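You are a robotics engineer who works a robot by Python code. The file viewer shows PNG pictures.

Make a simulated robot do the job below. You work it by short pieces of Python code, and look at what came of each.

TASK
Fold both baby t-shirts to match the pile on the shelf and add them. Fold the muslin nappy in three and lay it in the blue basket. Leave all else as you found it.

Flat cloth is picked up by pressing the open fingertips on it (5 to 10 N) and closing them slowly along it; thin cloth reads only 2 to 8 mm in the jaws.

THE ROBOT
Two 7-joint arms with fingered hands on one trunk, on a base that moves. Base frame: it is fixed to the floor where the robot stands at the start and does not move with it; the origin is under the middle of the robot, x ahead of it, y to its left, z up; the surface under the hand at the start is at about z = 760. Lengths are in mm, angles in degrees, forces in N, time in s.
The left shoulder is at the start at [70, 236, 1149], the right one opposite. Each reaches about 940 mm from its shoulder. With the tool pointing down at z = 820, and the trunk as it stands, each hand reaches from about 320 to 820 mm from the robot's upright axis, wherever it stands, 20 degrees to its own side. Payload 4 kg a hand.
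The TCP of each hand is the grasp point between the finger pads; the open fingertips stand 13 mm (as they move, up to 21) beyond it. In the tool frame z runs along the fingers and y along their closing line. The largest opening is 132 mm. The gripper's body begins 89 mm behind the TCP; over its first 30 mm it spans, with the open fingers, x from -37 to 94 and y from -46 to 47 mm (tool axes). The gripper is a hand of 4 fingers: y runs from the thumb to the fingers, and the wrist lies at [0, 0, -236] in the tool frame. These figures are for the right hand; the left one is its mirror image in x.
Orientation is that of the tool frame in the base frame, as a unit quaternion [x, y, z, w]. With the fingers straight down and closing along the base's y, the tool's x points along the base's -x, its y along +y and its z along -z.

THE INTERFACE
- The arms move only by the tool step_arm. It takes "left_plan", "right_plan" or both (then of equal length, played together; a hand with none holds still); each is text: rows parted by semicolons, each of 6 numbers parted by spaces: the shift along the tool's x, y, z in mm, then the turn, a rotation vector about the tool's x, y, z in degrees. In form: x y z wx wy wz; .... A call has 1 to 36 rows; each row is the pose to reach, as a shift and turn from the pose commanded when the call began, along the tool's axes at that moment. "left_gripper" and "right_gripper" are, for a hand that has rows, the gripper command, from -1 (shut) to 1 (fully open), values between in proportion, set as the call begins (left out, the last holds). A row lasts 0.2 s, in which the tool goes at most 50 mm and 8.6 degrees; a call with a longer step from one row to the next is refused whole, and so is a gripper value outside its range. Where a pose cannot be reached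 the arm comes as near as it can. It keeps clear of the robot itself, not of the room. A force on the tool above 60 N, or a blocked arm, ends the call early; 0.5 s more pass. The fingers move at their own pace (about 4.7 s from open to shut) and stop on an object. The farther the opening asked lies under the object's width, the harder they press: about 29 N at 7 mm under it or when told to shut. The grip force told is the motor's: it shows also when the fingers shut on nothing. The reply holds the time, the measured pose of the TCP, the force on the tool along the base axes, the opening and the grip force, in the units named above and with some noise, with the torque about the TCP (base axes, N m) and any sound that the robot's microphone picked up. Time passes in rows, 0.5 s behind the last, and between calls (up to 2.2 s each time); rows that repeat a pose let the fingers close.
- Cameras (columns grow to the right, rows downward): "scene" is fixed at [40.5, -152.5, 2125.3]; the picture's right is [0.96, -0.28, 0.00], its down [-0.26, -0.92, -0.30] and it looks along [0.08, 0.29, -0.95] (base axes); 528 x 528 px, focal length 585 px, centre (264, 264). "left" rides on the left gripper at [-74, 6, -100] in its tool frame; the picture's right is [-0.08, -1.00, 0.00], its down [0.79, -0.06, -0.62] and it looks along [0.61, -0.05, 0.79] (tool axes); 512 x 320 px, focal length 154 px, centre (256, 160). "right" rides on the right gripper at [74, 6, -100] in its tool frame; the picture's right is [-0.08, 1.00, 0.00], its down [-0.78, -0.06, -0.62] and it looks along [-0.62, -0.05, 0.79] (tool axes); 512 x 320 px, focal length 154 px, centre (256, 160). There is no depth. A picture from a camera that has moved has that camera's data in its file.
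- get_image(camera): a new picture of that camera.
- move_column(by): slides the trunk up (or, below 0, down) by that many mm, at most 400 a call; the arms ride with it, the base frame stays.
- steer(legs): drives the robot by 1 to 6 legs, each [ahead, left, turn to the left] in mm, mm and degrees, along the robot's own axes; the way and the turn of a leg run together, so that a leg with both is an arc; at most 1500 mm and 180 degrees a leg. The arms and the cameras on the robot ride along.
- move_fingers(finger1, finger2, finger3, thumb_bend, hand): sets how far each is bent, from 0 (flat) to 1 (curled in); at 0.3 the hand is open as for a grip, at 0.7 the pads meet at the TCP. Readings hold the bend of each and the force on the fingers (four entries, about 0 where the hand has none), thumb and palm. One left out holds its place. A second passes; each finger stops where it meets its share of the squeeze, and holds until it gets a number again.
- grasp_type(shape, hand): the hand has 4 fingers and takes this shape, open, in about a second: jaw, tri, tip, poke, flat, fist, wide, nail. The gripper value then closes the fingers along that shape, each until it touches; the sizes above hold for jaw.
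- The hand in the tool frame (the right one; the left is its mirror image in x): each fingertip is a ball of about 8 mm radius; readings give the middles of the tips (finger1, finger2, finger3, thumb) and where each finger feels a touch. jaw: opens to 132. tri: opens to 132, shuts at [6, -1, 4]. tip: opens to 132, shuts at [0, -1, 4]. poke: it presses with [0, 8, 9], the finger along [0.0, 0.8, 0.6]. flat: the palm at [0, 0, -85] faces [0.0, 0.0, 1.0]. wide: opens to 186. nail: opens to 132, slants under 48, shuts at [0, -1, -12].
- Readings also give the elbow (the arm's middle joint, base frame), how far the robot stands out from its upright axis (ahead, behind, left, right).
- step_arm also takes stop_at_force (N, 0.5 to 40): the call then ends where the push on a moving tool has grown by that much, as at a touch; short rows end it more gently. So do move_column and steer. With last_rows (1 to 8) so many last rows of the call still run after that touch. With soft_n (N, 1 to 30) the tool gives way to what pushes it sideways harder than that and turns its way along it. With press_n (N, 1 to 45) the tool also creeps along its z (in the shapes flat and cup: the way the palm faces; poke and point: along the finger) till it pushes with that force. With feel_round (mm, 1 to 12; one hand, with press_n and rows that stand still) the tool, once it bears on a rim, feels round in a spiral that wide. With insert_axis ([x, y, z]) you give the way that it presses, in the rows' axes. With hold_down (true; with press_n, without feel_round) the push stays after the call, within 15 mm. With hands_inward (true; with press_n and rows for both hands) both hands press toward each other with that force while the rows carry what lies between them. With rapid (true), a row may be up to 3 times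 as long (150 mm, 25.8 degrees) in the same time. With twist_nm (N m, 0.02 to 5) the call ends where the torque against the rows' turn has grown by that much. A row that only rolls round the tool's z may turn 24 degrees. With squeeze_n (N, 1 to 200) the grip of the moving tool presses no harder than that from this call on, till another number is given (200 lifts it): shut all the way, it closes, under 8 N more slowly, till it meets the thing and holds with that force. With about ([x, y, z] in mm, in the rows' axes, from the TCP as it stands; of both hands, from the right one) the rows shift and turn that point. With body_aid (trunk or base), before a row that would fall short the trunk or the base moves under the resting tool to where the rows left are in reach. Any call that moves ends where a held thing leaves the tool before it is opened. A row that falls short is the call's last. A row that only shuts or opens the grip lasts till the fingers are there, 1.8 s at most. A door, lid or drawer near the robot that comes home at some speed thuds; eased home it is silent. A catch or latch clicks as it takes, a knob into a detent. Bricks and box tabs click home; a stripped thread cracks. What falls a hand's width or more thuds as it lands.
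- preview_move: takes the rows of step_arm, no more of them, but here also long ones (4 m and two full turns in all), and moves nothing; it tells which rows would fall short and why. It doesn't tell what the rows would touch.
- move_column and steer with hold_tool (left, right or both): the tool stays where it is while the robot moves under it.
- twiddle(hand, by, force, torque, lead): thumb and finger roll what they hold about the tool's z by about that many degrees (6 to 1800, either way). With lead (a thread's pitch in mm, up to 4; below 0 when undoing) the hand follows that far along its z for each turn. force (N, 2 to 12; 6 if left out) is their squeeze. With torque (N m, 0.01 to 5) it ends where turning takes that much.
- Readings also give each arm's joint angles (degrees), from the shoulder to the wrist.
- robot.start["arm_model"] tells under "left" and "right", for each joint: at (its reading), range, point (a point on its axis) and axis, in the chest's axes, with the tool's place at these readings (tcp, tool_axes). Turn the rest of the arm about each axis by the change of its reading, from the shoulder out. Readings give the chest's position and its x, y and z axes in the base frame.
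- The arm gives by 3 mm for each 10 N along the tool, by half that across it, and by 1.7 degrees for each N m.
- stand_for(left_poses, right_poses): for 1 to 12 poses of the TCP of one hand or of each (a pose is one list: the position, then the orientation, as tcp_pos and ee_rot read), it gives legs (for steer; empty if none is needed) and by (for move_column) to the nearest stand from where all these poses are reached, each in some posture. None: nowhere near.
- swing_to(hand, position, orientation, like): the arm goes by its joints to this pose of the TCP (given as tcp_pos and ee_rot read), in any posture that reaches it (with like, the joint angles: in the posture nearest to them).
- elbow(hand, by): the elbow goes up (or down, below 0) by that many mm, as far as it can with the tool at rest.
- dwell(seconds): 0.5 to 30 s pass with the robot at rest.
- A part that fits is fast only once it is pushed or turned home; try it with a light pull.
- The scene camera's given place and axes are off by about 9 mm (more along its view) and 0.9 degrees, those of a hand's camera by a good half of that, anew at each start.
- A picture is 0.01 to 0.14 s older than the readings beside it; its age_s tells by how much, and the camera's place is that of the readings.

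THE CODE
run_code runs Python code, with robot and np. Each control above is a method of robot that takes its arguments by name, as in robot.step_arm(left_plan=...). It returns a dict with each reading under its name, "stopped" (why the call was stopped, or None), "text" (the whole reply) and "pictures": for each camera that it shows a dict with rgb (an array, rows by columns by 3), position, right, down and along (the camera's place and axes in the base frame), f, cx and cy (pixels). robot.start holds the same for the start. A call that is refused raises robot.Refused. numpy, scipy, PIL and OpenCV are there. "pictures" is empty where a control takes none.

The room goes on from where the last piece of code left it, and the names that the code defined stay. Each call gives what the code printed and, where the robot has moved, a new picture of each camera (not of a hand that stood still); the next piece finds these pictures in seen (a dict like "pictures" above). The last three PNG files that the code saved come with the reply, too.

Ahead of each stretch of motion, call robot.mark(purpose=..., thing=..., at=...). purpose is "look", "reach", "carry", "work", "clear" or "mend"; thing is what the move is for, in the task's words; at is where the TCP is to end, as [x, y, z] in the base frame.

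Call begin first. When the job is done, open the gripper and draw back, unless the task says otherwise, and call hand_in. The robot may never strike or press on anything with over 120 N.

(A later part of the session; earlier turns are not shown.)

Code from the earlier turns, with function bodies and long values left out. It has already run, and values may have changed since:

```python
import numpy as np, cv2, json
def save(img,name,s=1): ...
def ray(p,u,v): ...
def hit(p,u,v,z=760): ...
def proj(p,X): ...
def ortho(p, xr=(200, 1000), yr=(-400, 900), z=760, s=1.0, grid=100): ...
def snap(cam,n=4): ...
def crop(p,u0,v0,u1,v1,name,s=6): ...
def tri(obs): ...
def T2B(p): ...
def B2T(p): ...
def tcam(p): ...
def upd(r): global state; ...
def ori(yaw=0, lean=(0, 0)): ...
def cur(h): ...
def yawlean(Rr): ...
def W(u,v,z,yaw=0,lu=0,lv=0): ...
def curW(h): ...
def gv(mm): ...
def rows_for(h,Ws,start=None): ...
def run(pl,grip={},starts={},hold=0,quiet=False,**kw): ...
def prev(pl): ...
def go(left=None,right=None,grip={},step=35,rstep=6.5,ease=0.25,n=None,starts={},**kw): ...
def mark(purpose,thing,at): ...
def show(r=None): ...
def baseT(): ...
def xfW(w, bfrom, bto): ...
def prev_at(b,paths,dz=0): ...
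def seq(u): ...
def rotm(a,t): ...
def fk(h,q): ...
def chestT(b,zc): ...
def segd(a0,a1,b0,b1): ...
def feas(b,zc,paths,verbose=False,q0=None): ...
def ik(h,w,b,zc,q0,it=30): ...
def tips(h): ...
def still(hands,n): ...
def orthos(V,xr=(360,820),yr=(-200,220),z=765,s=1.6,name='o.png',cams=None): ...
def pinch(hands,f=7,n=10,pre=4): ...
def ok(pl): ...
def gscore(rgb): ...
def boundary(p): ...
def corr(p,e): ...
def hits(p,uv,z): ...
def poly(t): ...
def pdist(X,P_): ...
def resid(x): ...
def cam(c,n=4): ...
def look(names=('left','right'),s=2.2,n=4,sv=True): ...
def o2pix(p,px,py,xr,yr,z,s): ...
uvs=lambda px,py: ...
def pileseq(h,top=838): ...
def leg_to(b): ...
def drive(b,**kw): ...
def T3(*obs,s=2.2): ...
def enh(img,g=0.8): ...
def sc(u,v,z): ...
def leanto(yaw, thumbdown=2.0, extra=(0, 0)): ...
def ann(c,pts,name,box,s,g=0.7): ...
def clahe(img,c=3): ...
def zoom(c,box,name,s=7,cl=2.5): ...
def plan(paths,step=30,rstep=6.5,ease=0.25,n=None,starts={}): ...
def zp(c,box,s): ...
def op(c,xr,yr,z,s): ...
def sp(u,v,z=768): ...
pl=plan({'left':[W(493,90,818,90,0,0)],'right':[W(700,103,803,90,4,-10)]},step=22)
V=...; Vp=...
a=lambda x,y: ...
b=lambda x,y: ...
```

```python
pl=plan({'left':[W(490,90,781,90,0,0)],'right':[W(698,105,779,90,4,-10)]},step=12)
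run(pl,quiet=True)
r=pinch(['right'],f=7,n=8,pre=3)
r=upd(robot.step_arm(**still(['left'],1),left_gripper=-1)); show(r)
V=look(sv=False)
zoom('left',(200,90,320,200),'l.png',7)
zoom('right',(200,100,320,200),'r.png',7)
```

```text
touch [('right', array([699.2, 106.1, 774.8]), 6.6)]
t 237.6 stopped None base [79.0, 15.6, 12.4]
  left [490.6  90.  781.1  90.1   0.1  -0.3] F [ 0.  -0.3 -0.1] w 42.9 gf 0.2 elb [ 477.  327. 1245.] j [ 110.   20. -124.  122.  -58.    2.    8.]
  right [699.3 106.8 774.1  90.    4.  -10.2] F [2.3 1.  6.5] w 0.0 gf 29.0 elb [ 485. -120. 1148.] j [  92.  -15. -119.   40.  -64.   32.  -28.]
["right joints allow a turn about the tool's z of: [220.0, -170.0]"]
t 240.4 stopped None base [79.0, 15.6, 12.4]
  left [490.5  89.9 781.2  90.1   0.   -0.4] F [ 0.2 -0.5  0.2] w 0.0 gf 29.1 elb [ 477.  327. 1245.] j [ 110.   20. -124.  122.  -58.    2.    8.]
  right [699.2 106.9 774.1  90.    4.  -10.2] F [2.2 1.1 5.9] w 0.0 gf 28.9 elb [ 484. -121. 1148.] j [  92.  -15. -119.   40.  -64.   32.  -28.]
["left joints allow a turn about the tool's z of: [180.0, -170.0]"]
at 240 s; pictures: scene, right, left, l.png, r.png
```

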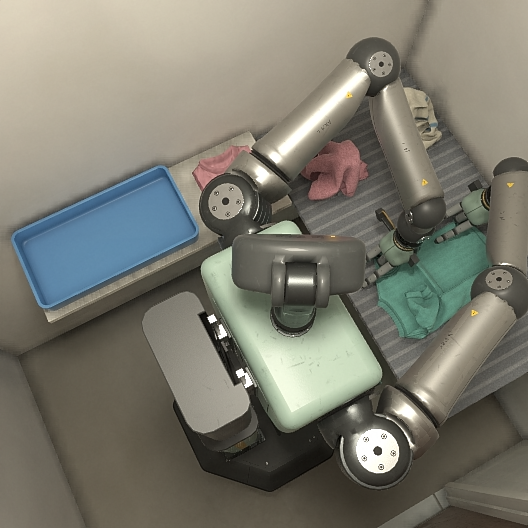

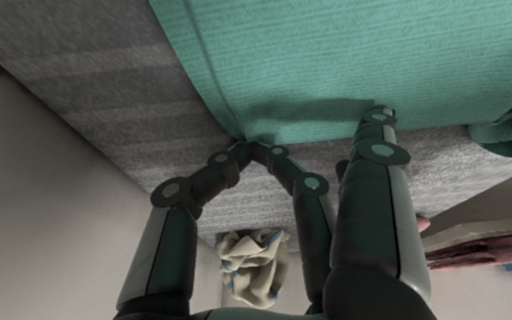

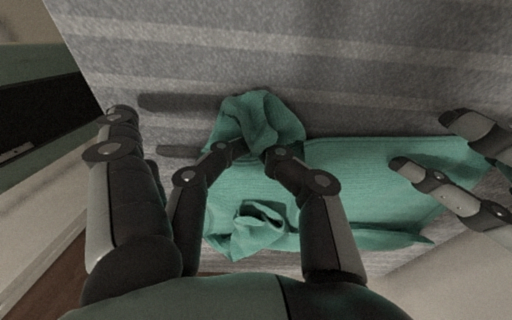

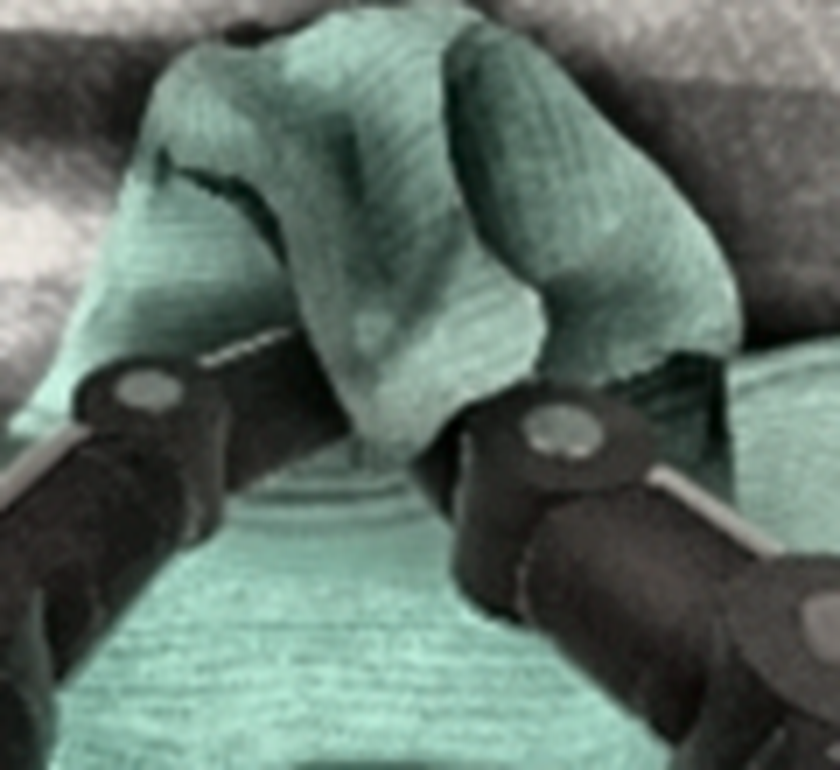

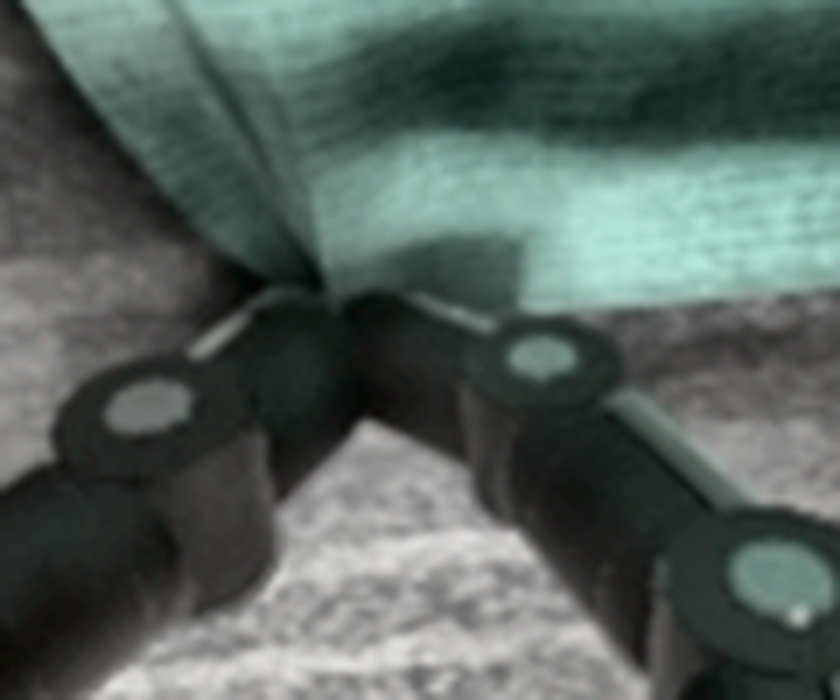

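```python
pl=plan({'left':[W(488,100,825,90,0,0),W(487,75,866,90,0,0)],'right':[W(708,101,793,90,4,-10),W(714,82,807,90,4,-8)]},step=18)
if ok(pl):
    mark('work','green t-shirt left side fold',(487,75,866))
    run(pl)
    V=look(['left','right'])
    orthos(V,(380,780),(-130,170),766,2.0,'o.png')
```

```text
t 242.3 stopped None base [79.0, 15.6, 12.4]
  left [486.1  75.2 866.5  89.8   0.3   0.2] F [-0.1 -0.3  0.1] w 0.0 gf 28.8 elb [ 453.  334. 1300.] j [ 119.   21. -116.  126.  -62.   14.   11.]
  right [712.4  82.8 803.8  90.1   4.5  -8. ] F [0.3 0.3 0. ] w 0.0 gf 3.2 elb [ 483. -118. 1165.] j [  96.  -16. -123.   37.  -67.   38.  -31.]
["left joints allow a turn about the tool's z of: [190.0, -160.0]", "right joints allow a turn about the tool's z of: [220.0, -170.0]"]
at 242 s; pictures: scene, right, left, left.png, right.png, o.png
```

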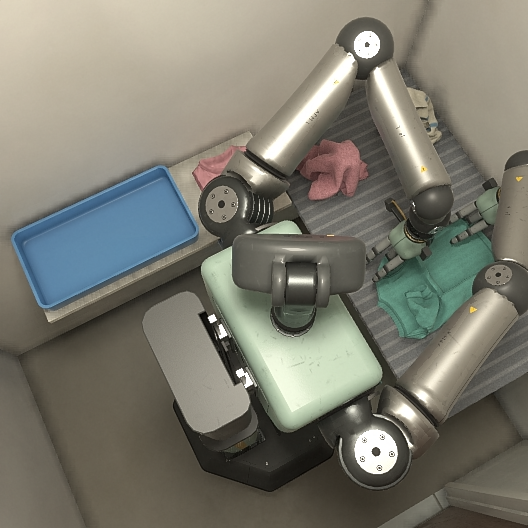

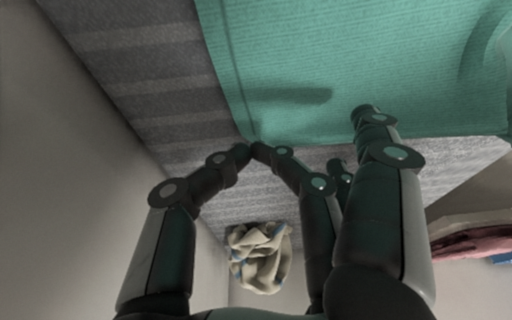

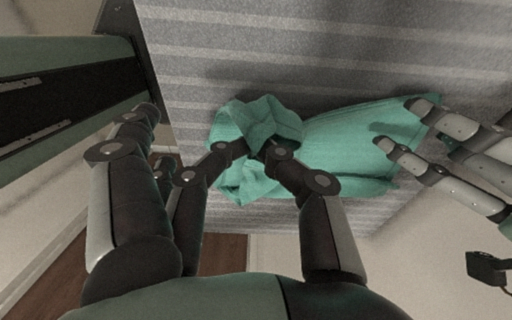

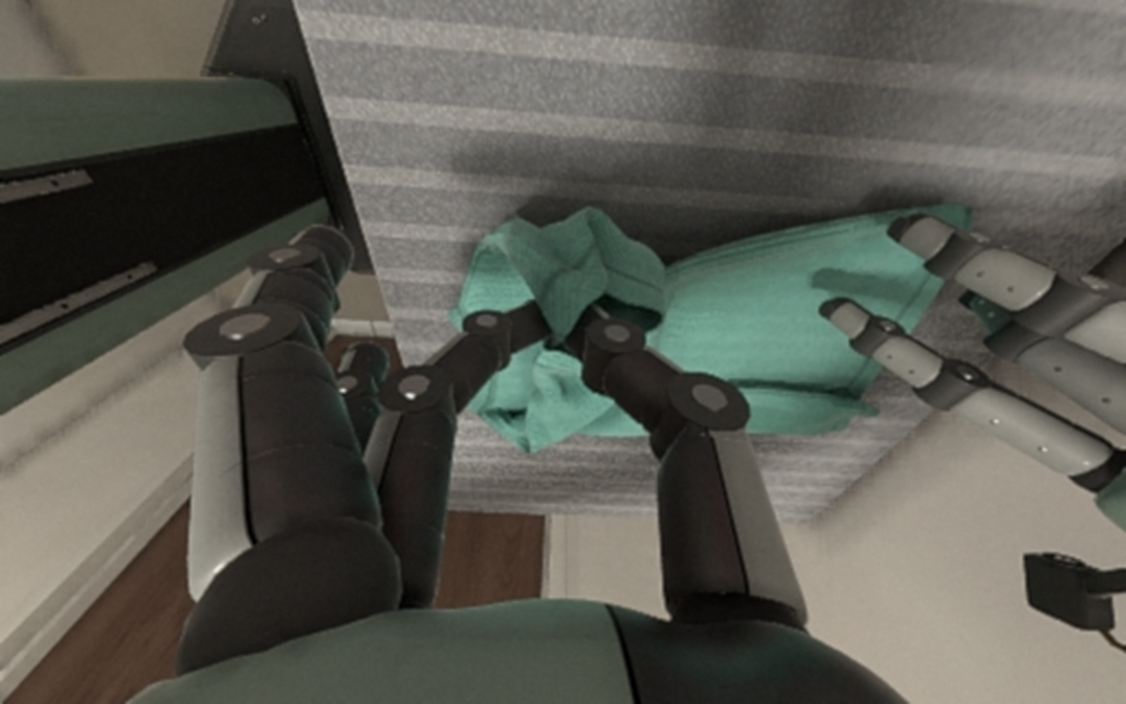

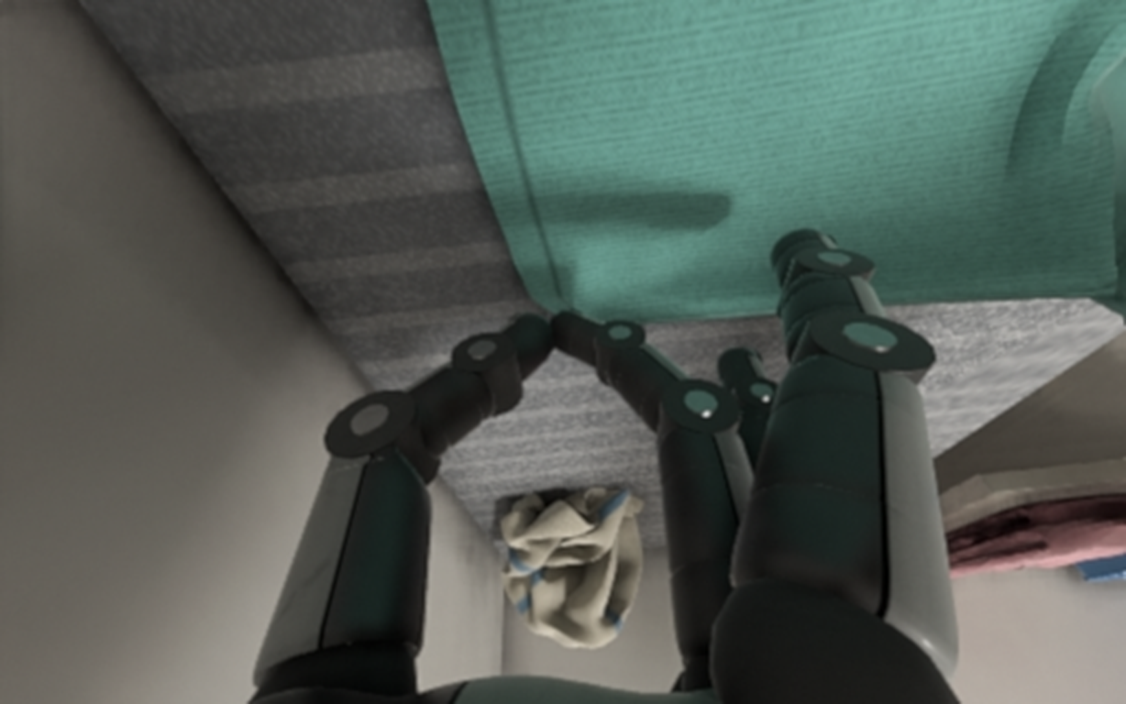

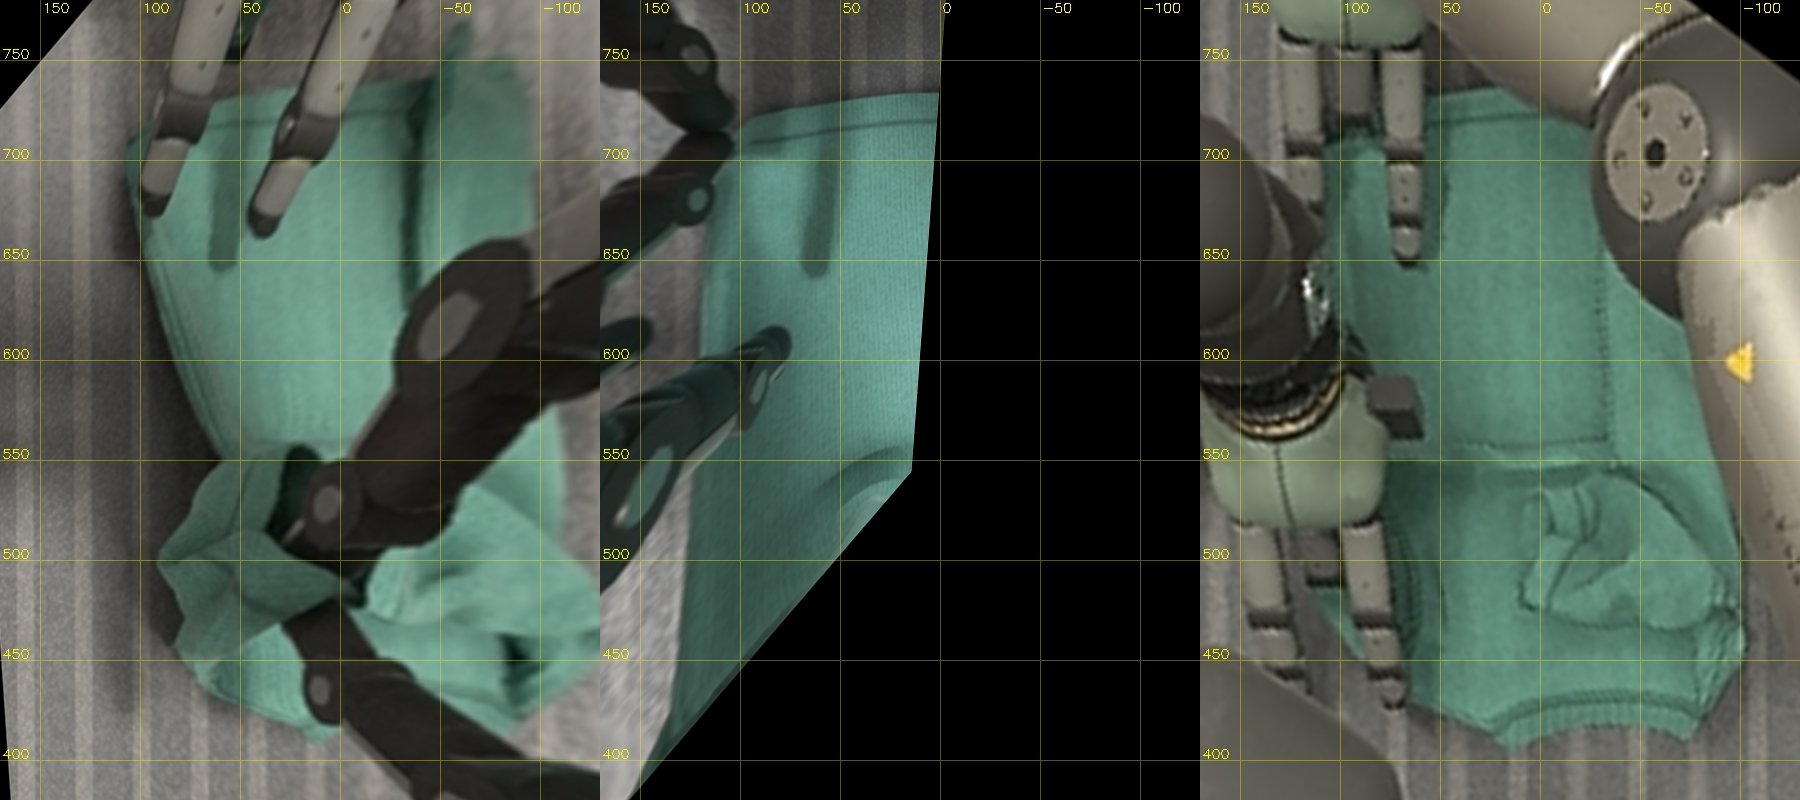

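```python
pl=plan({'right':[W(700,90,802,90,3,-7),W(691,96,793,90,3,-6),W(691,96,779,90,3,-6)]},step=7)
if ok(pl):
    mark('mend','green t-shirt left hem corner',(691,96,776))
    run(pl,grip={'right':36})
    V=look(['right'])
```

```text
t 244.4 stopped None base [79.0, 15.6, 12.4]
  left [486.7  75.2 865.8  89.8   0.3   0.2] F [ 0.1 -0.3  0.1] w 0.0 gf 28.4 elb [ 454.  334. 1300.] j [ 119.   21. -116.  126.  -62.   14.   11.]
  right [690.9  94.7 778.5  90.2   2.9  -6.1] F [0.2 0.1 0.2] w 35.5 gf 0.0 elb [ 486. -127. 1158.] j [  94.  -14. -118.   45.  -66.   28.  -26.]
["right joints allow a turn about the tool's z of: [220.0, -170.0]"]
at 245 s; pictures: scene, right, right.png
```

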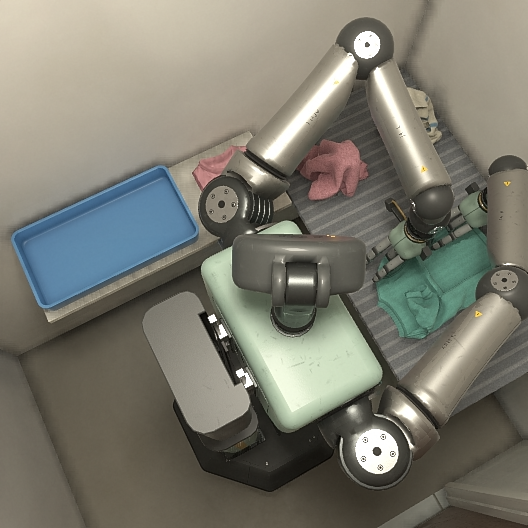

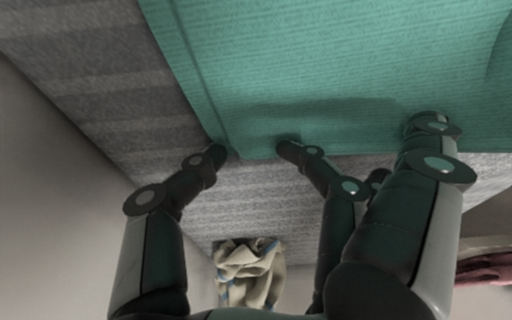

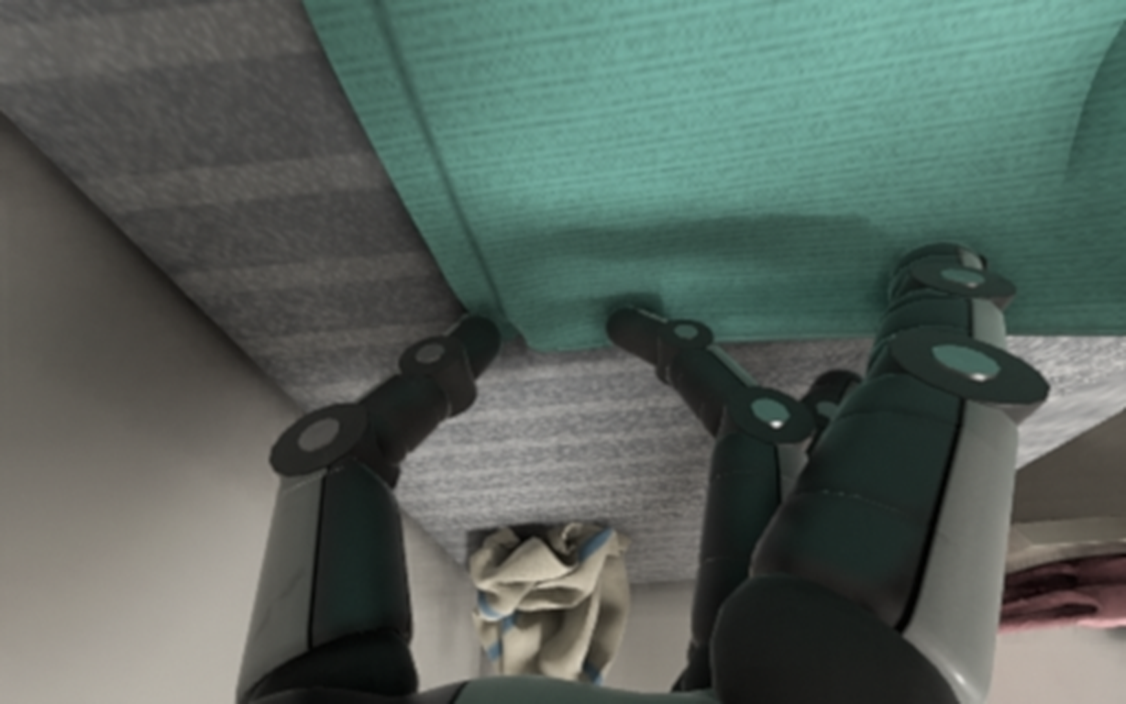

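```python
pl=plan({'right':[W(687,94,776,90,3,-6)]},n=3)
r=run(pl,press_n=7,quiet=True)
r=upd(robot.step_arm(**still(['right'],9),press_n=7,right_gripper=-1)); show(r)
pl=plan({'right':[W(692,92,790,90,3,-6),W(702,76,800,90,3,-6)]},step=12)
mark('work','green t-shirt left side fold',(702,76,800))
run(pl)
V=look(['left','right'])
```

```text
t 250.0 stopped None base [79.0, 15.6, 12.4]
  left [486.5  75.  865.9  89.8   0.3   0.2] F [ 0.2 -0.6  0.1] w 0.0 gf 29.1 elb [ 454.  334. 1300.] j [ 119.   21. -116.  125.  -62.   14.   11.]
  right [688.4  94.6 773.7  89.7   2.9  -5.8] F [ 1.2 -0.1  7.8] w 0.0 gf 29.1 elb [ 486. -125. 1155.] j [  94.  -14. -118.   45.  -67.   28.  -26.]
["right joints allow a turn about the tool's z of: [220.0, -170.0]"]
t 251.5 stopped None base [79.0, 15.6, 12.4]
  left [486.7  74.9 865.9  89.8   0.3   0.2] F [ 0.4 -0.5  0.1] w 0.0 gf 28.5 elb [ 454.  334. 1300.] j [ 119.   21. -116.  126.  -62.   14.   11.]
  right [700.4  76.2 796.4  90.2   2.9  -6.1] F [-0.2  0.6 -0.1] w 0.0 gf 28.8 elb [ 491. -140. 1171.] j [  96.  -11. -118.   47.  -68.   29.  -28.]
["right joints allow a turn about the tool's z of: [210.0, -170.0]"]
at 252 s; pictures: scene, right, left.png, right.png
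```

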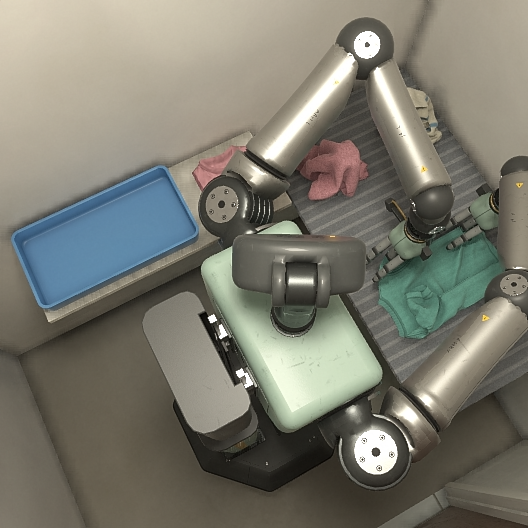

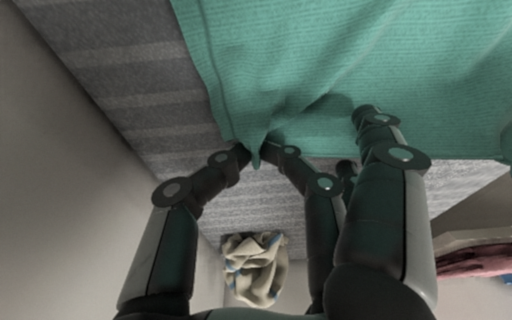

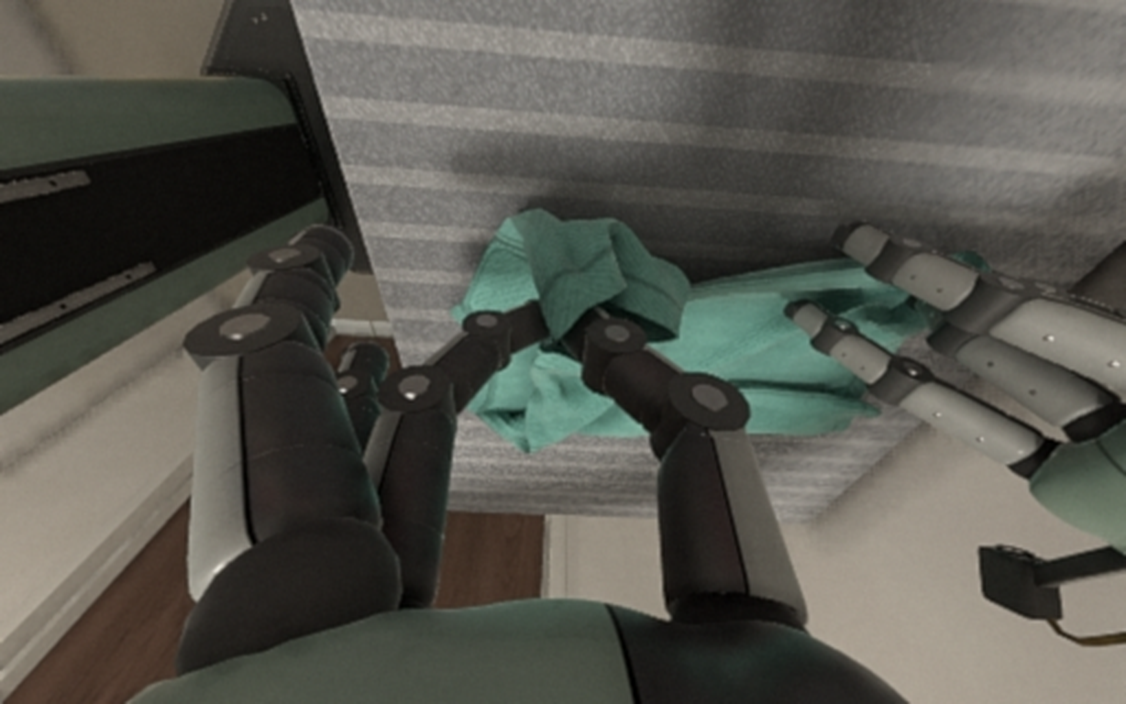

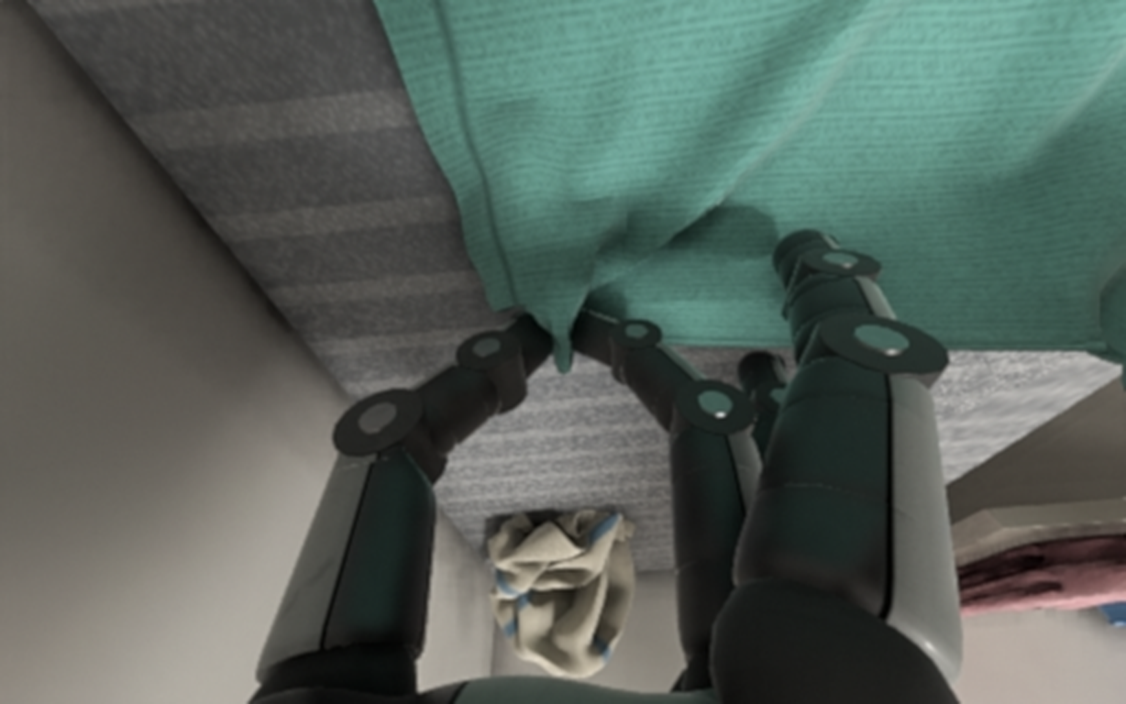

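```python
pl=plan({'left':[W(490,45,869,90,0,0),W(492,-6,848,90,0,-3),W(492,-30,814,90,0,-6)],
         'right':[W(702,72,802,90,5,-18),W(703,65,803,90,7,-30),W(704,57,800,90,8,-40)]},step=20)
if ok(pl):
    mark('work','green t-shirt left side fold',(492,-30,814))
    run(pl)
    V=look(['left','right'])
    orthos(V,(380,780),(-130,170),768,2.0,'o.png')
```

```text
t 254.3 stopped None base [79.0, 15.6, 12.4]
  left [492.4 -30.2 813.8  90.2  -0.2  -5.9] F [ 0.8 -0.3  0.3] w 0.0 gf 28.9 elb [ 481.  190. 1264.] j [ 112.   -3. -116.  107.  -64.   15.   17.]
  right [703.7  57.9 799.8  89.9   7.9 -40.1] F [-0.3  0.1 -0.1] w 0.0 gf 28.9 elb [ 497. -300. 1112.] j [  85.   16. -100.   63.  -50.   32.  -34.]
["left joints allow a turn about the tool's z of: [190.0, -160.0]", "right joints allow a turn about the tool's z of: [230.0, -180.0]"]
at 254 s; pictures: scene, right, left, left.png, right.png, o.png
```

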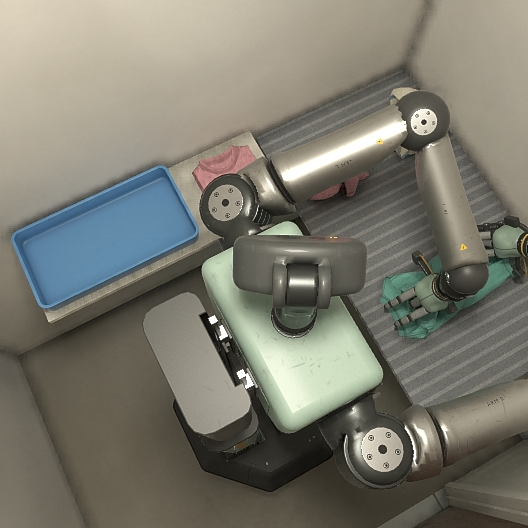

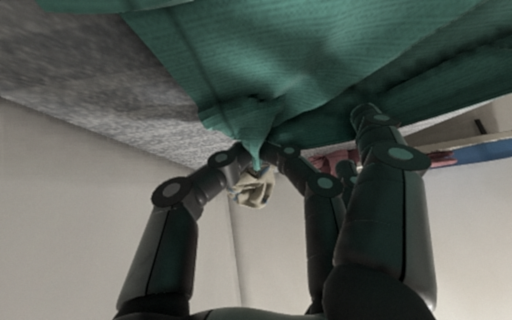

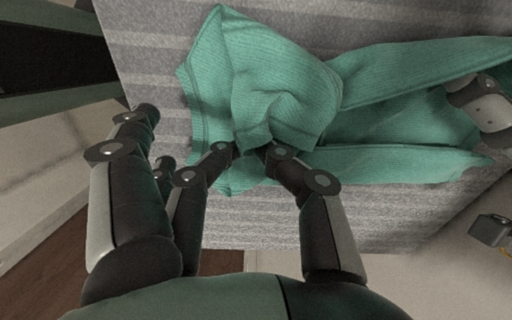

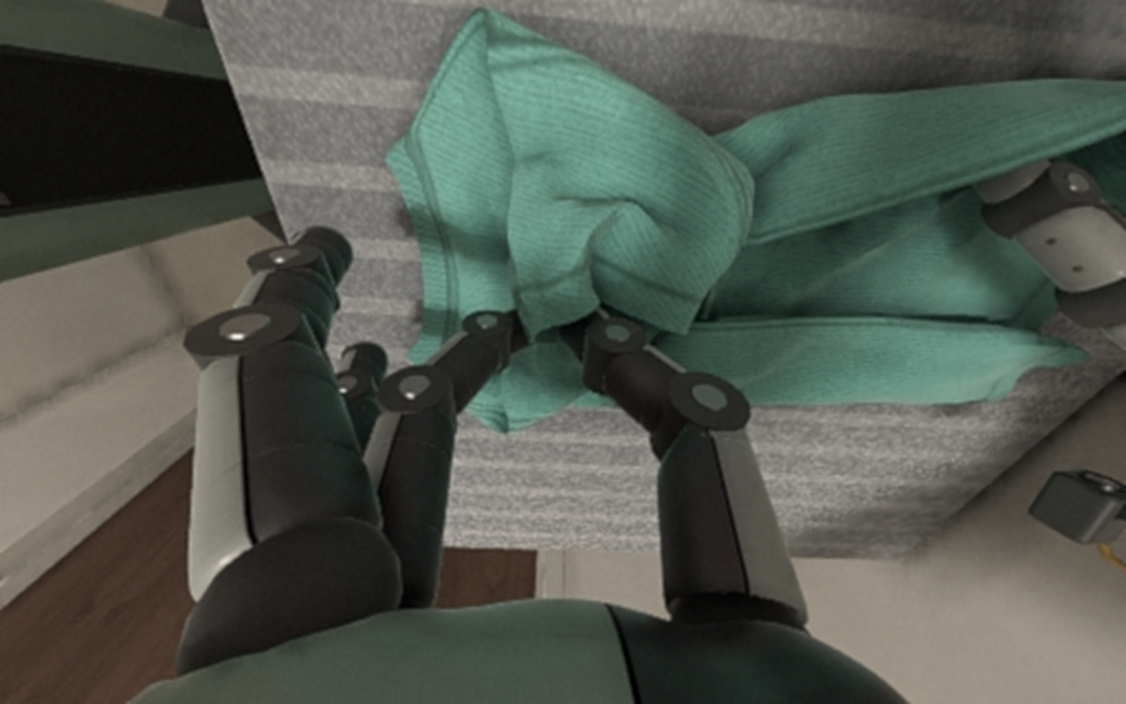

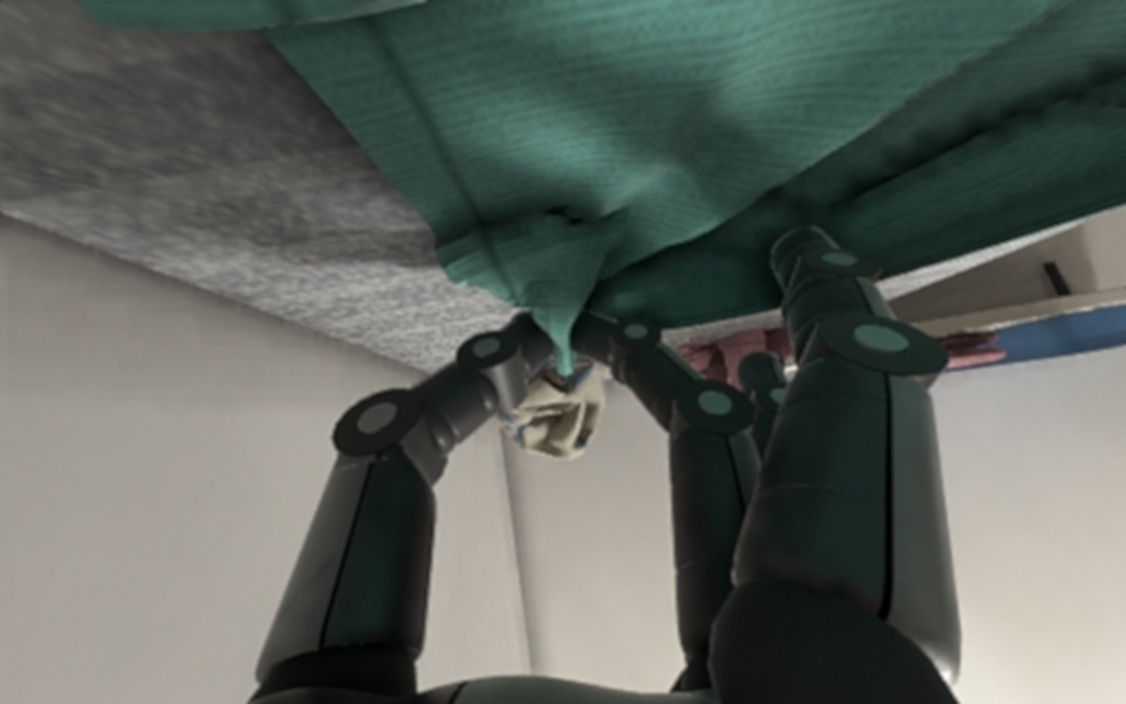

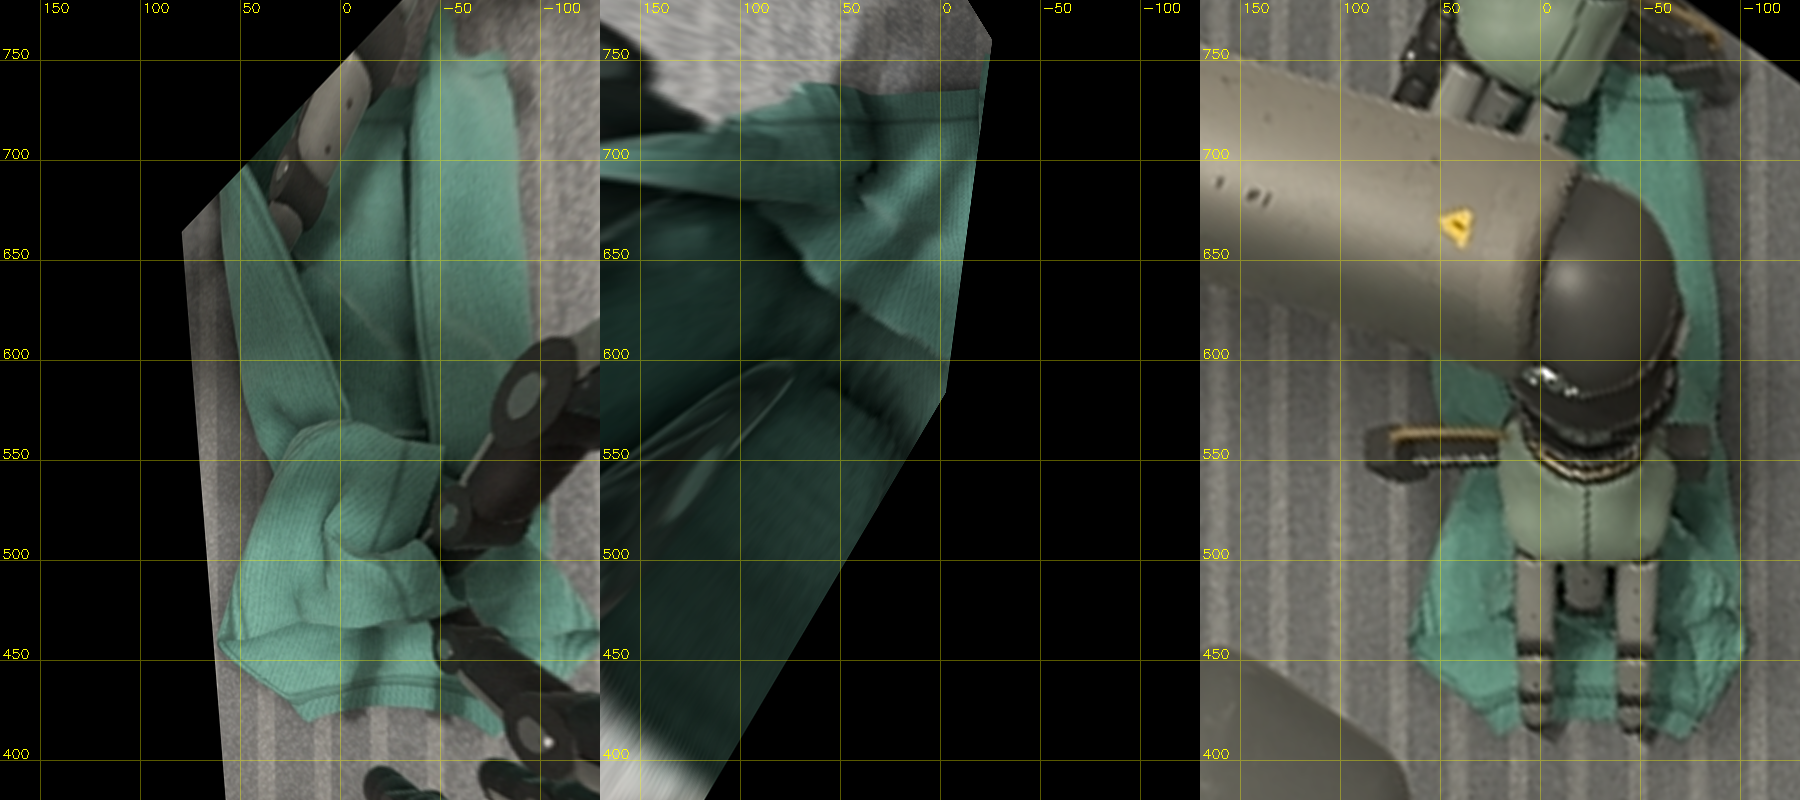

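```python
pl=plan({'left':[W(503,-39,803,90,0,-6)],'right':[W(706,54,796,90,8,-42)]},n=3)
run(pl,quiet=True)
pl=plan({'left':[W(502,-42,815,90,0,-4),W(490,-30,860,90,0,0)],'right':[W(706,28,801,90,6,-36),W(705,15,850,90,3,-15)]},step=14)
pl={h:np.vstack([[curW(h)]*3,p]) for h,p in pl.items()}
if ok(pl):
    mark('clear','green t-shirt left side fold',(490,-30,860))
    run(pl,grip={'left':30,'right':20})
    V=look(['left','right'])
    orthos(V,(380,780),(-130,170),770,2.0,'o.png')
```

```text
t 260.1 stopped None base [79.0, 15.6, 12.4]
  left [490.7 -29.3 859.6  89.7  -0.1  -0.1] F [-0.1 -0.3 -0.1] w 32.2 gf 0.0 elb [ 473.  233. 1291.] j [ 116.    4. -112.  113.  -62.   16.   17.]
  right [705.3  15.7 850.4  89.9   3.1 -14.9] F [0.4 0.3 0.1] w 21.0 gf 0.1 elb [ 501. -254. 1197.] j [ 100.    8. -108.   65.  -67.   26.  -29.]
["left joints allow a turn about the tool's z of: [200.0, -160.0]", "right joints allow a turn about the tool's z of: [210.0, -170.0]"]
at 260 s; pictures: scene, right, left, left.png, right.png, o.png
```

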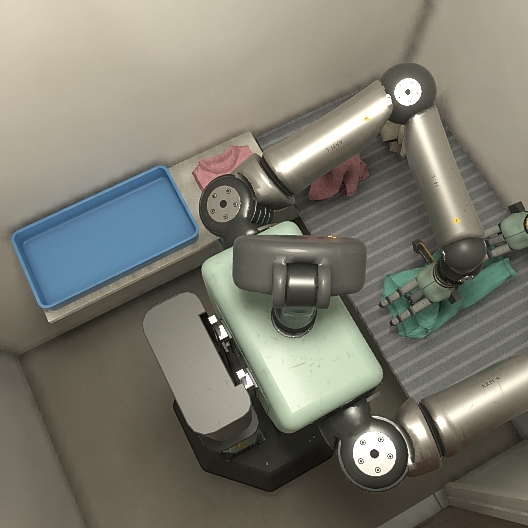

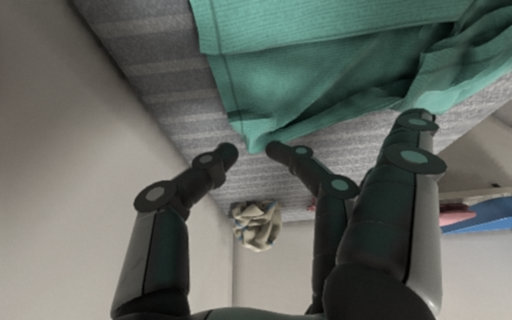

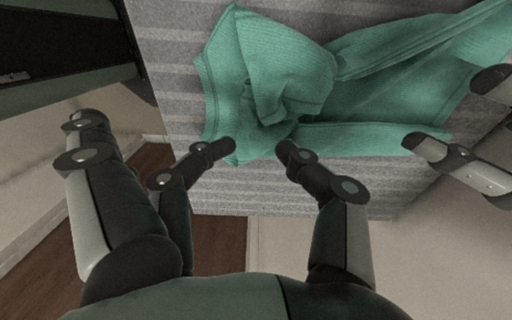

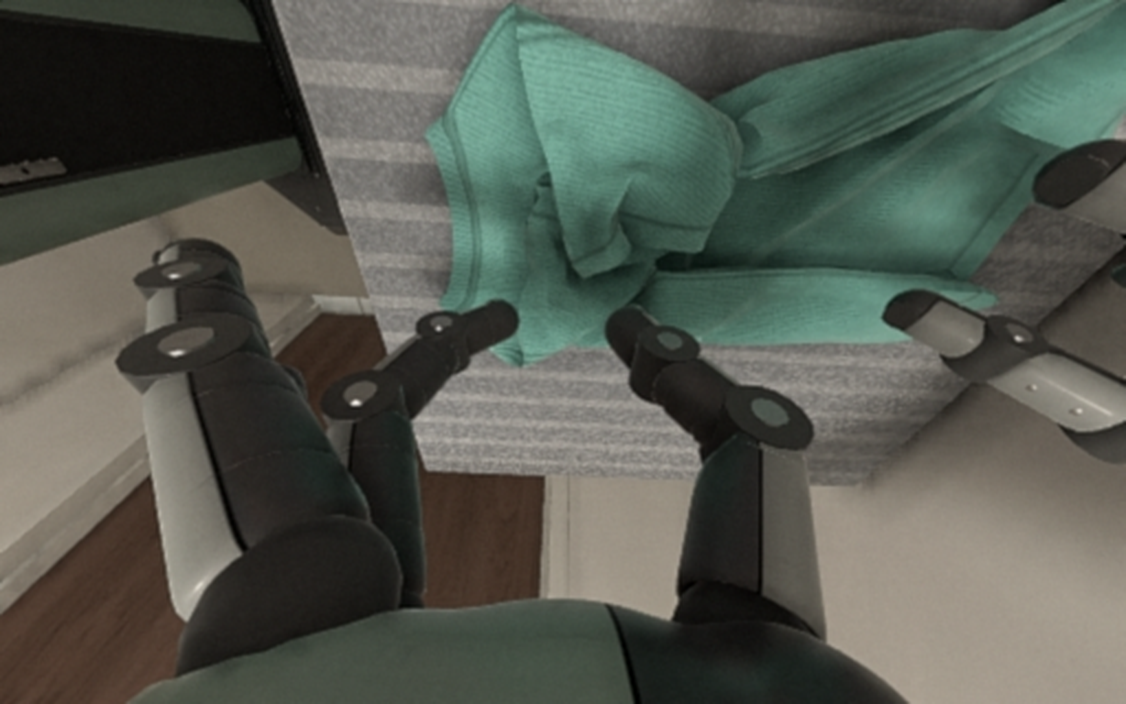

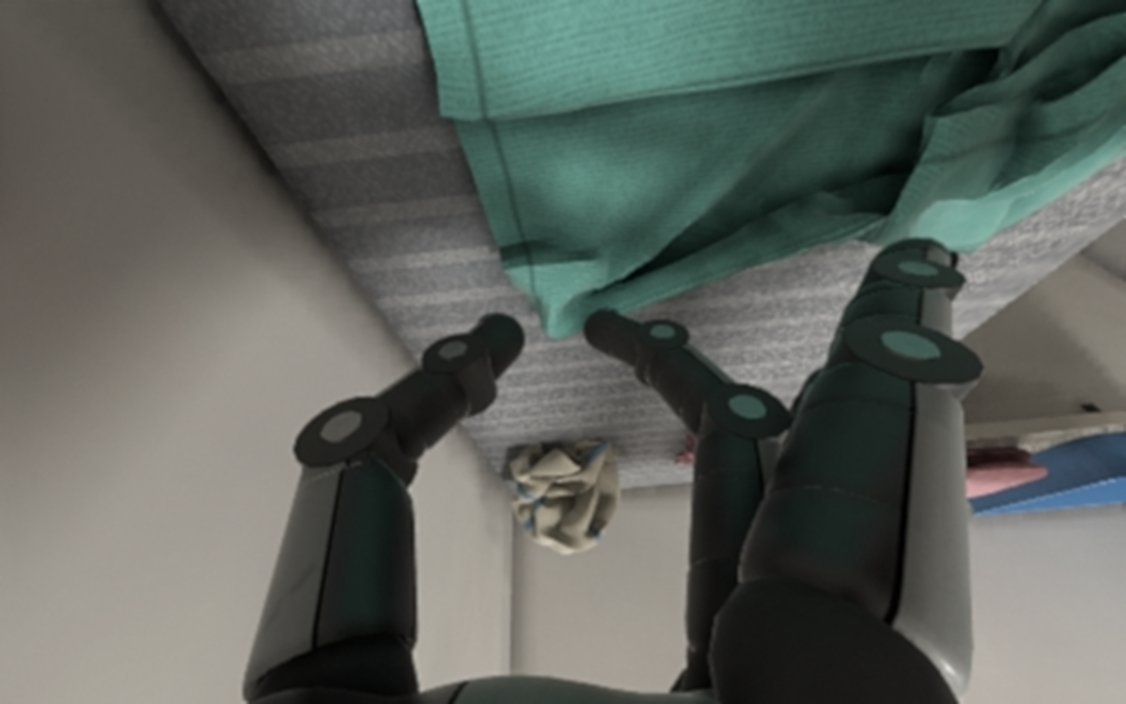

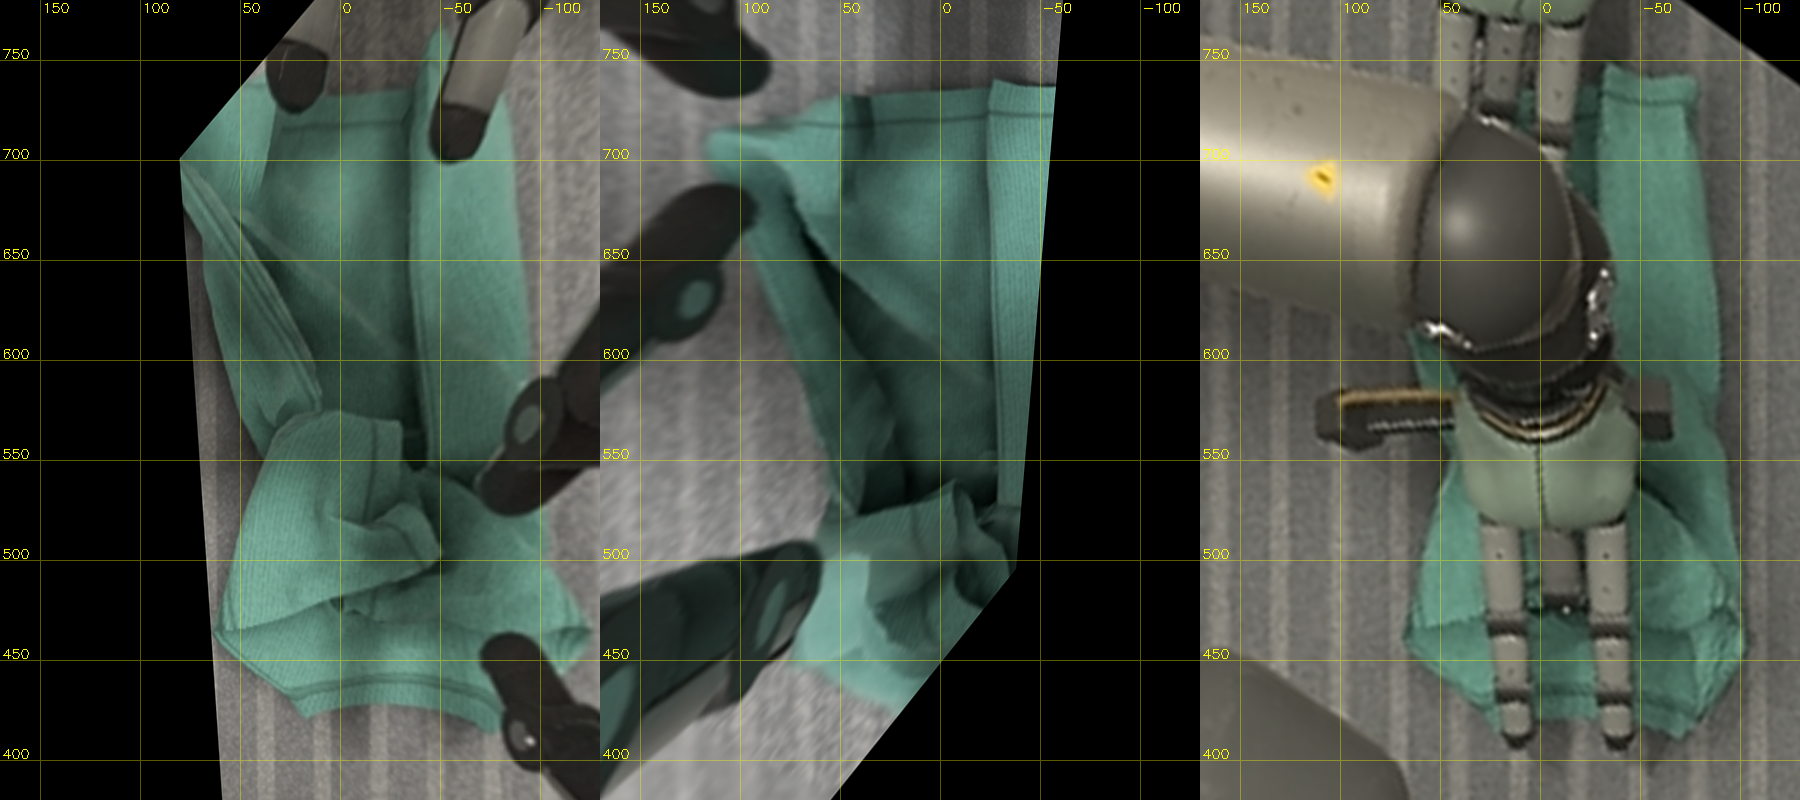

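```python
pl=plan({'right':[W(695,85,842,90,0,-14),W(684,126,810,90,0,-16),W(682,121,784,90,0,-15),W(682,98,785,90,0,-12),W(683,78,796,90,0,-8),W(685,52,799,90,0,-4),W(686,22,797,90,0,-2),W(680,-5,830,90,0,-2)]},step=19,ease=0.12)
n=len(pl['right'])
pl['left']=plan({'left':[W(455,70,850,90,0,10)]},n=n)['left']
print(n)
if ok(pl):
    mark('mend','green t-shirt left hem corner',(686,22,797))
    run(pl,grip={'right':34,'left':34})
    V=look(['left','right'])
    orthos(V,(380,780),(-130,170),770,2.0,'o.png')
```

```text
18
t 264.8 stopped None base [79.0, 15.6, 12.4]
  left [454.6  69.3 850.5  89.9   0.   10. ] F [-0.3 -0.3  0.1] w 34.7 gf 0.1 elb [ 445.  384. 1272.] j [ 116.   30. -116.  134.  -56.    5.   12.]
  right [679.7  -5.9 829.8  90.3  -0.1  -2. ] F [0.2 0.6 0.3] w 33.9 gf 0.1 elb [ 500. -236. 1208.] j [ 102.    5. -112.   72.  -72.   18.  -22.]
["left joints allow a turn about the tool's z of: [180.0, -160.0]", "right joints allow a turn about the tool's z of: [200.0, -170.0]"]
at 265 s; pictures: scene, right, left, left.png, right.png, o.png
```

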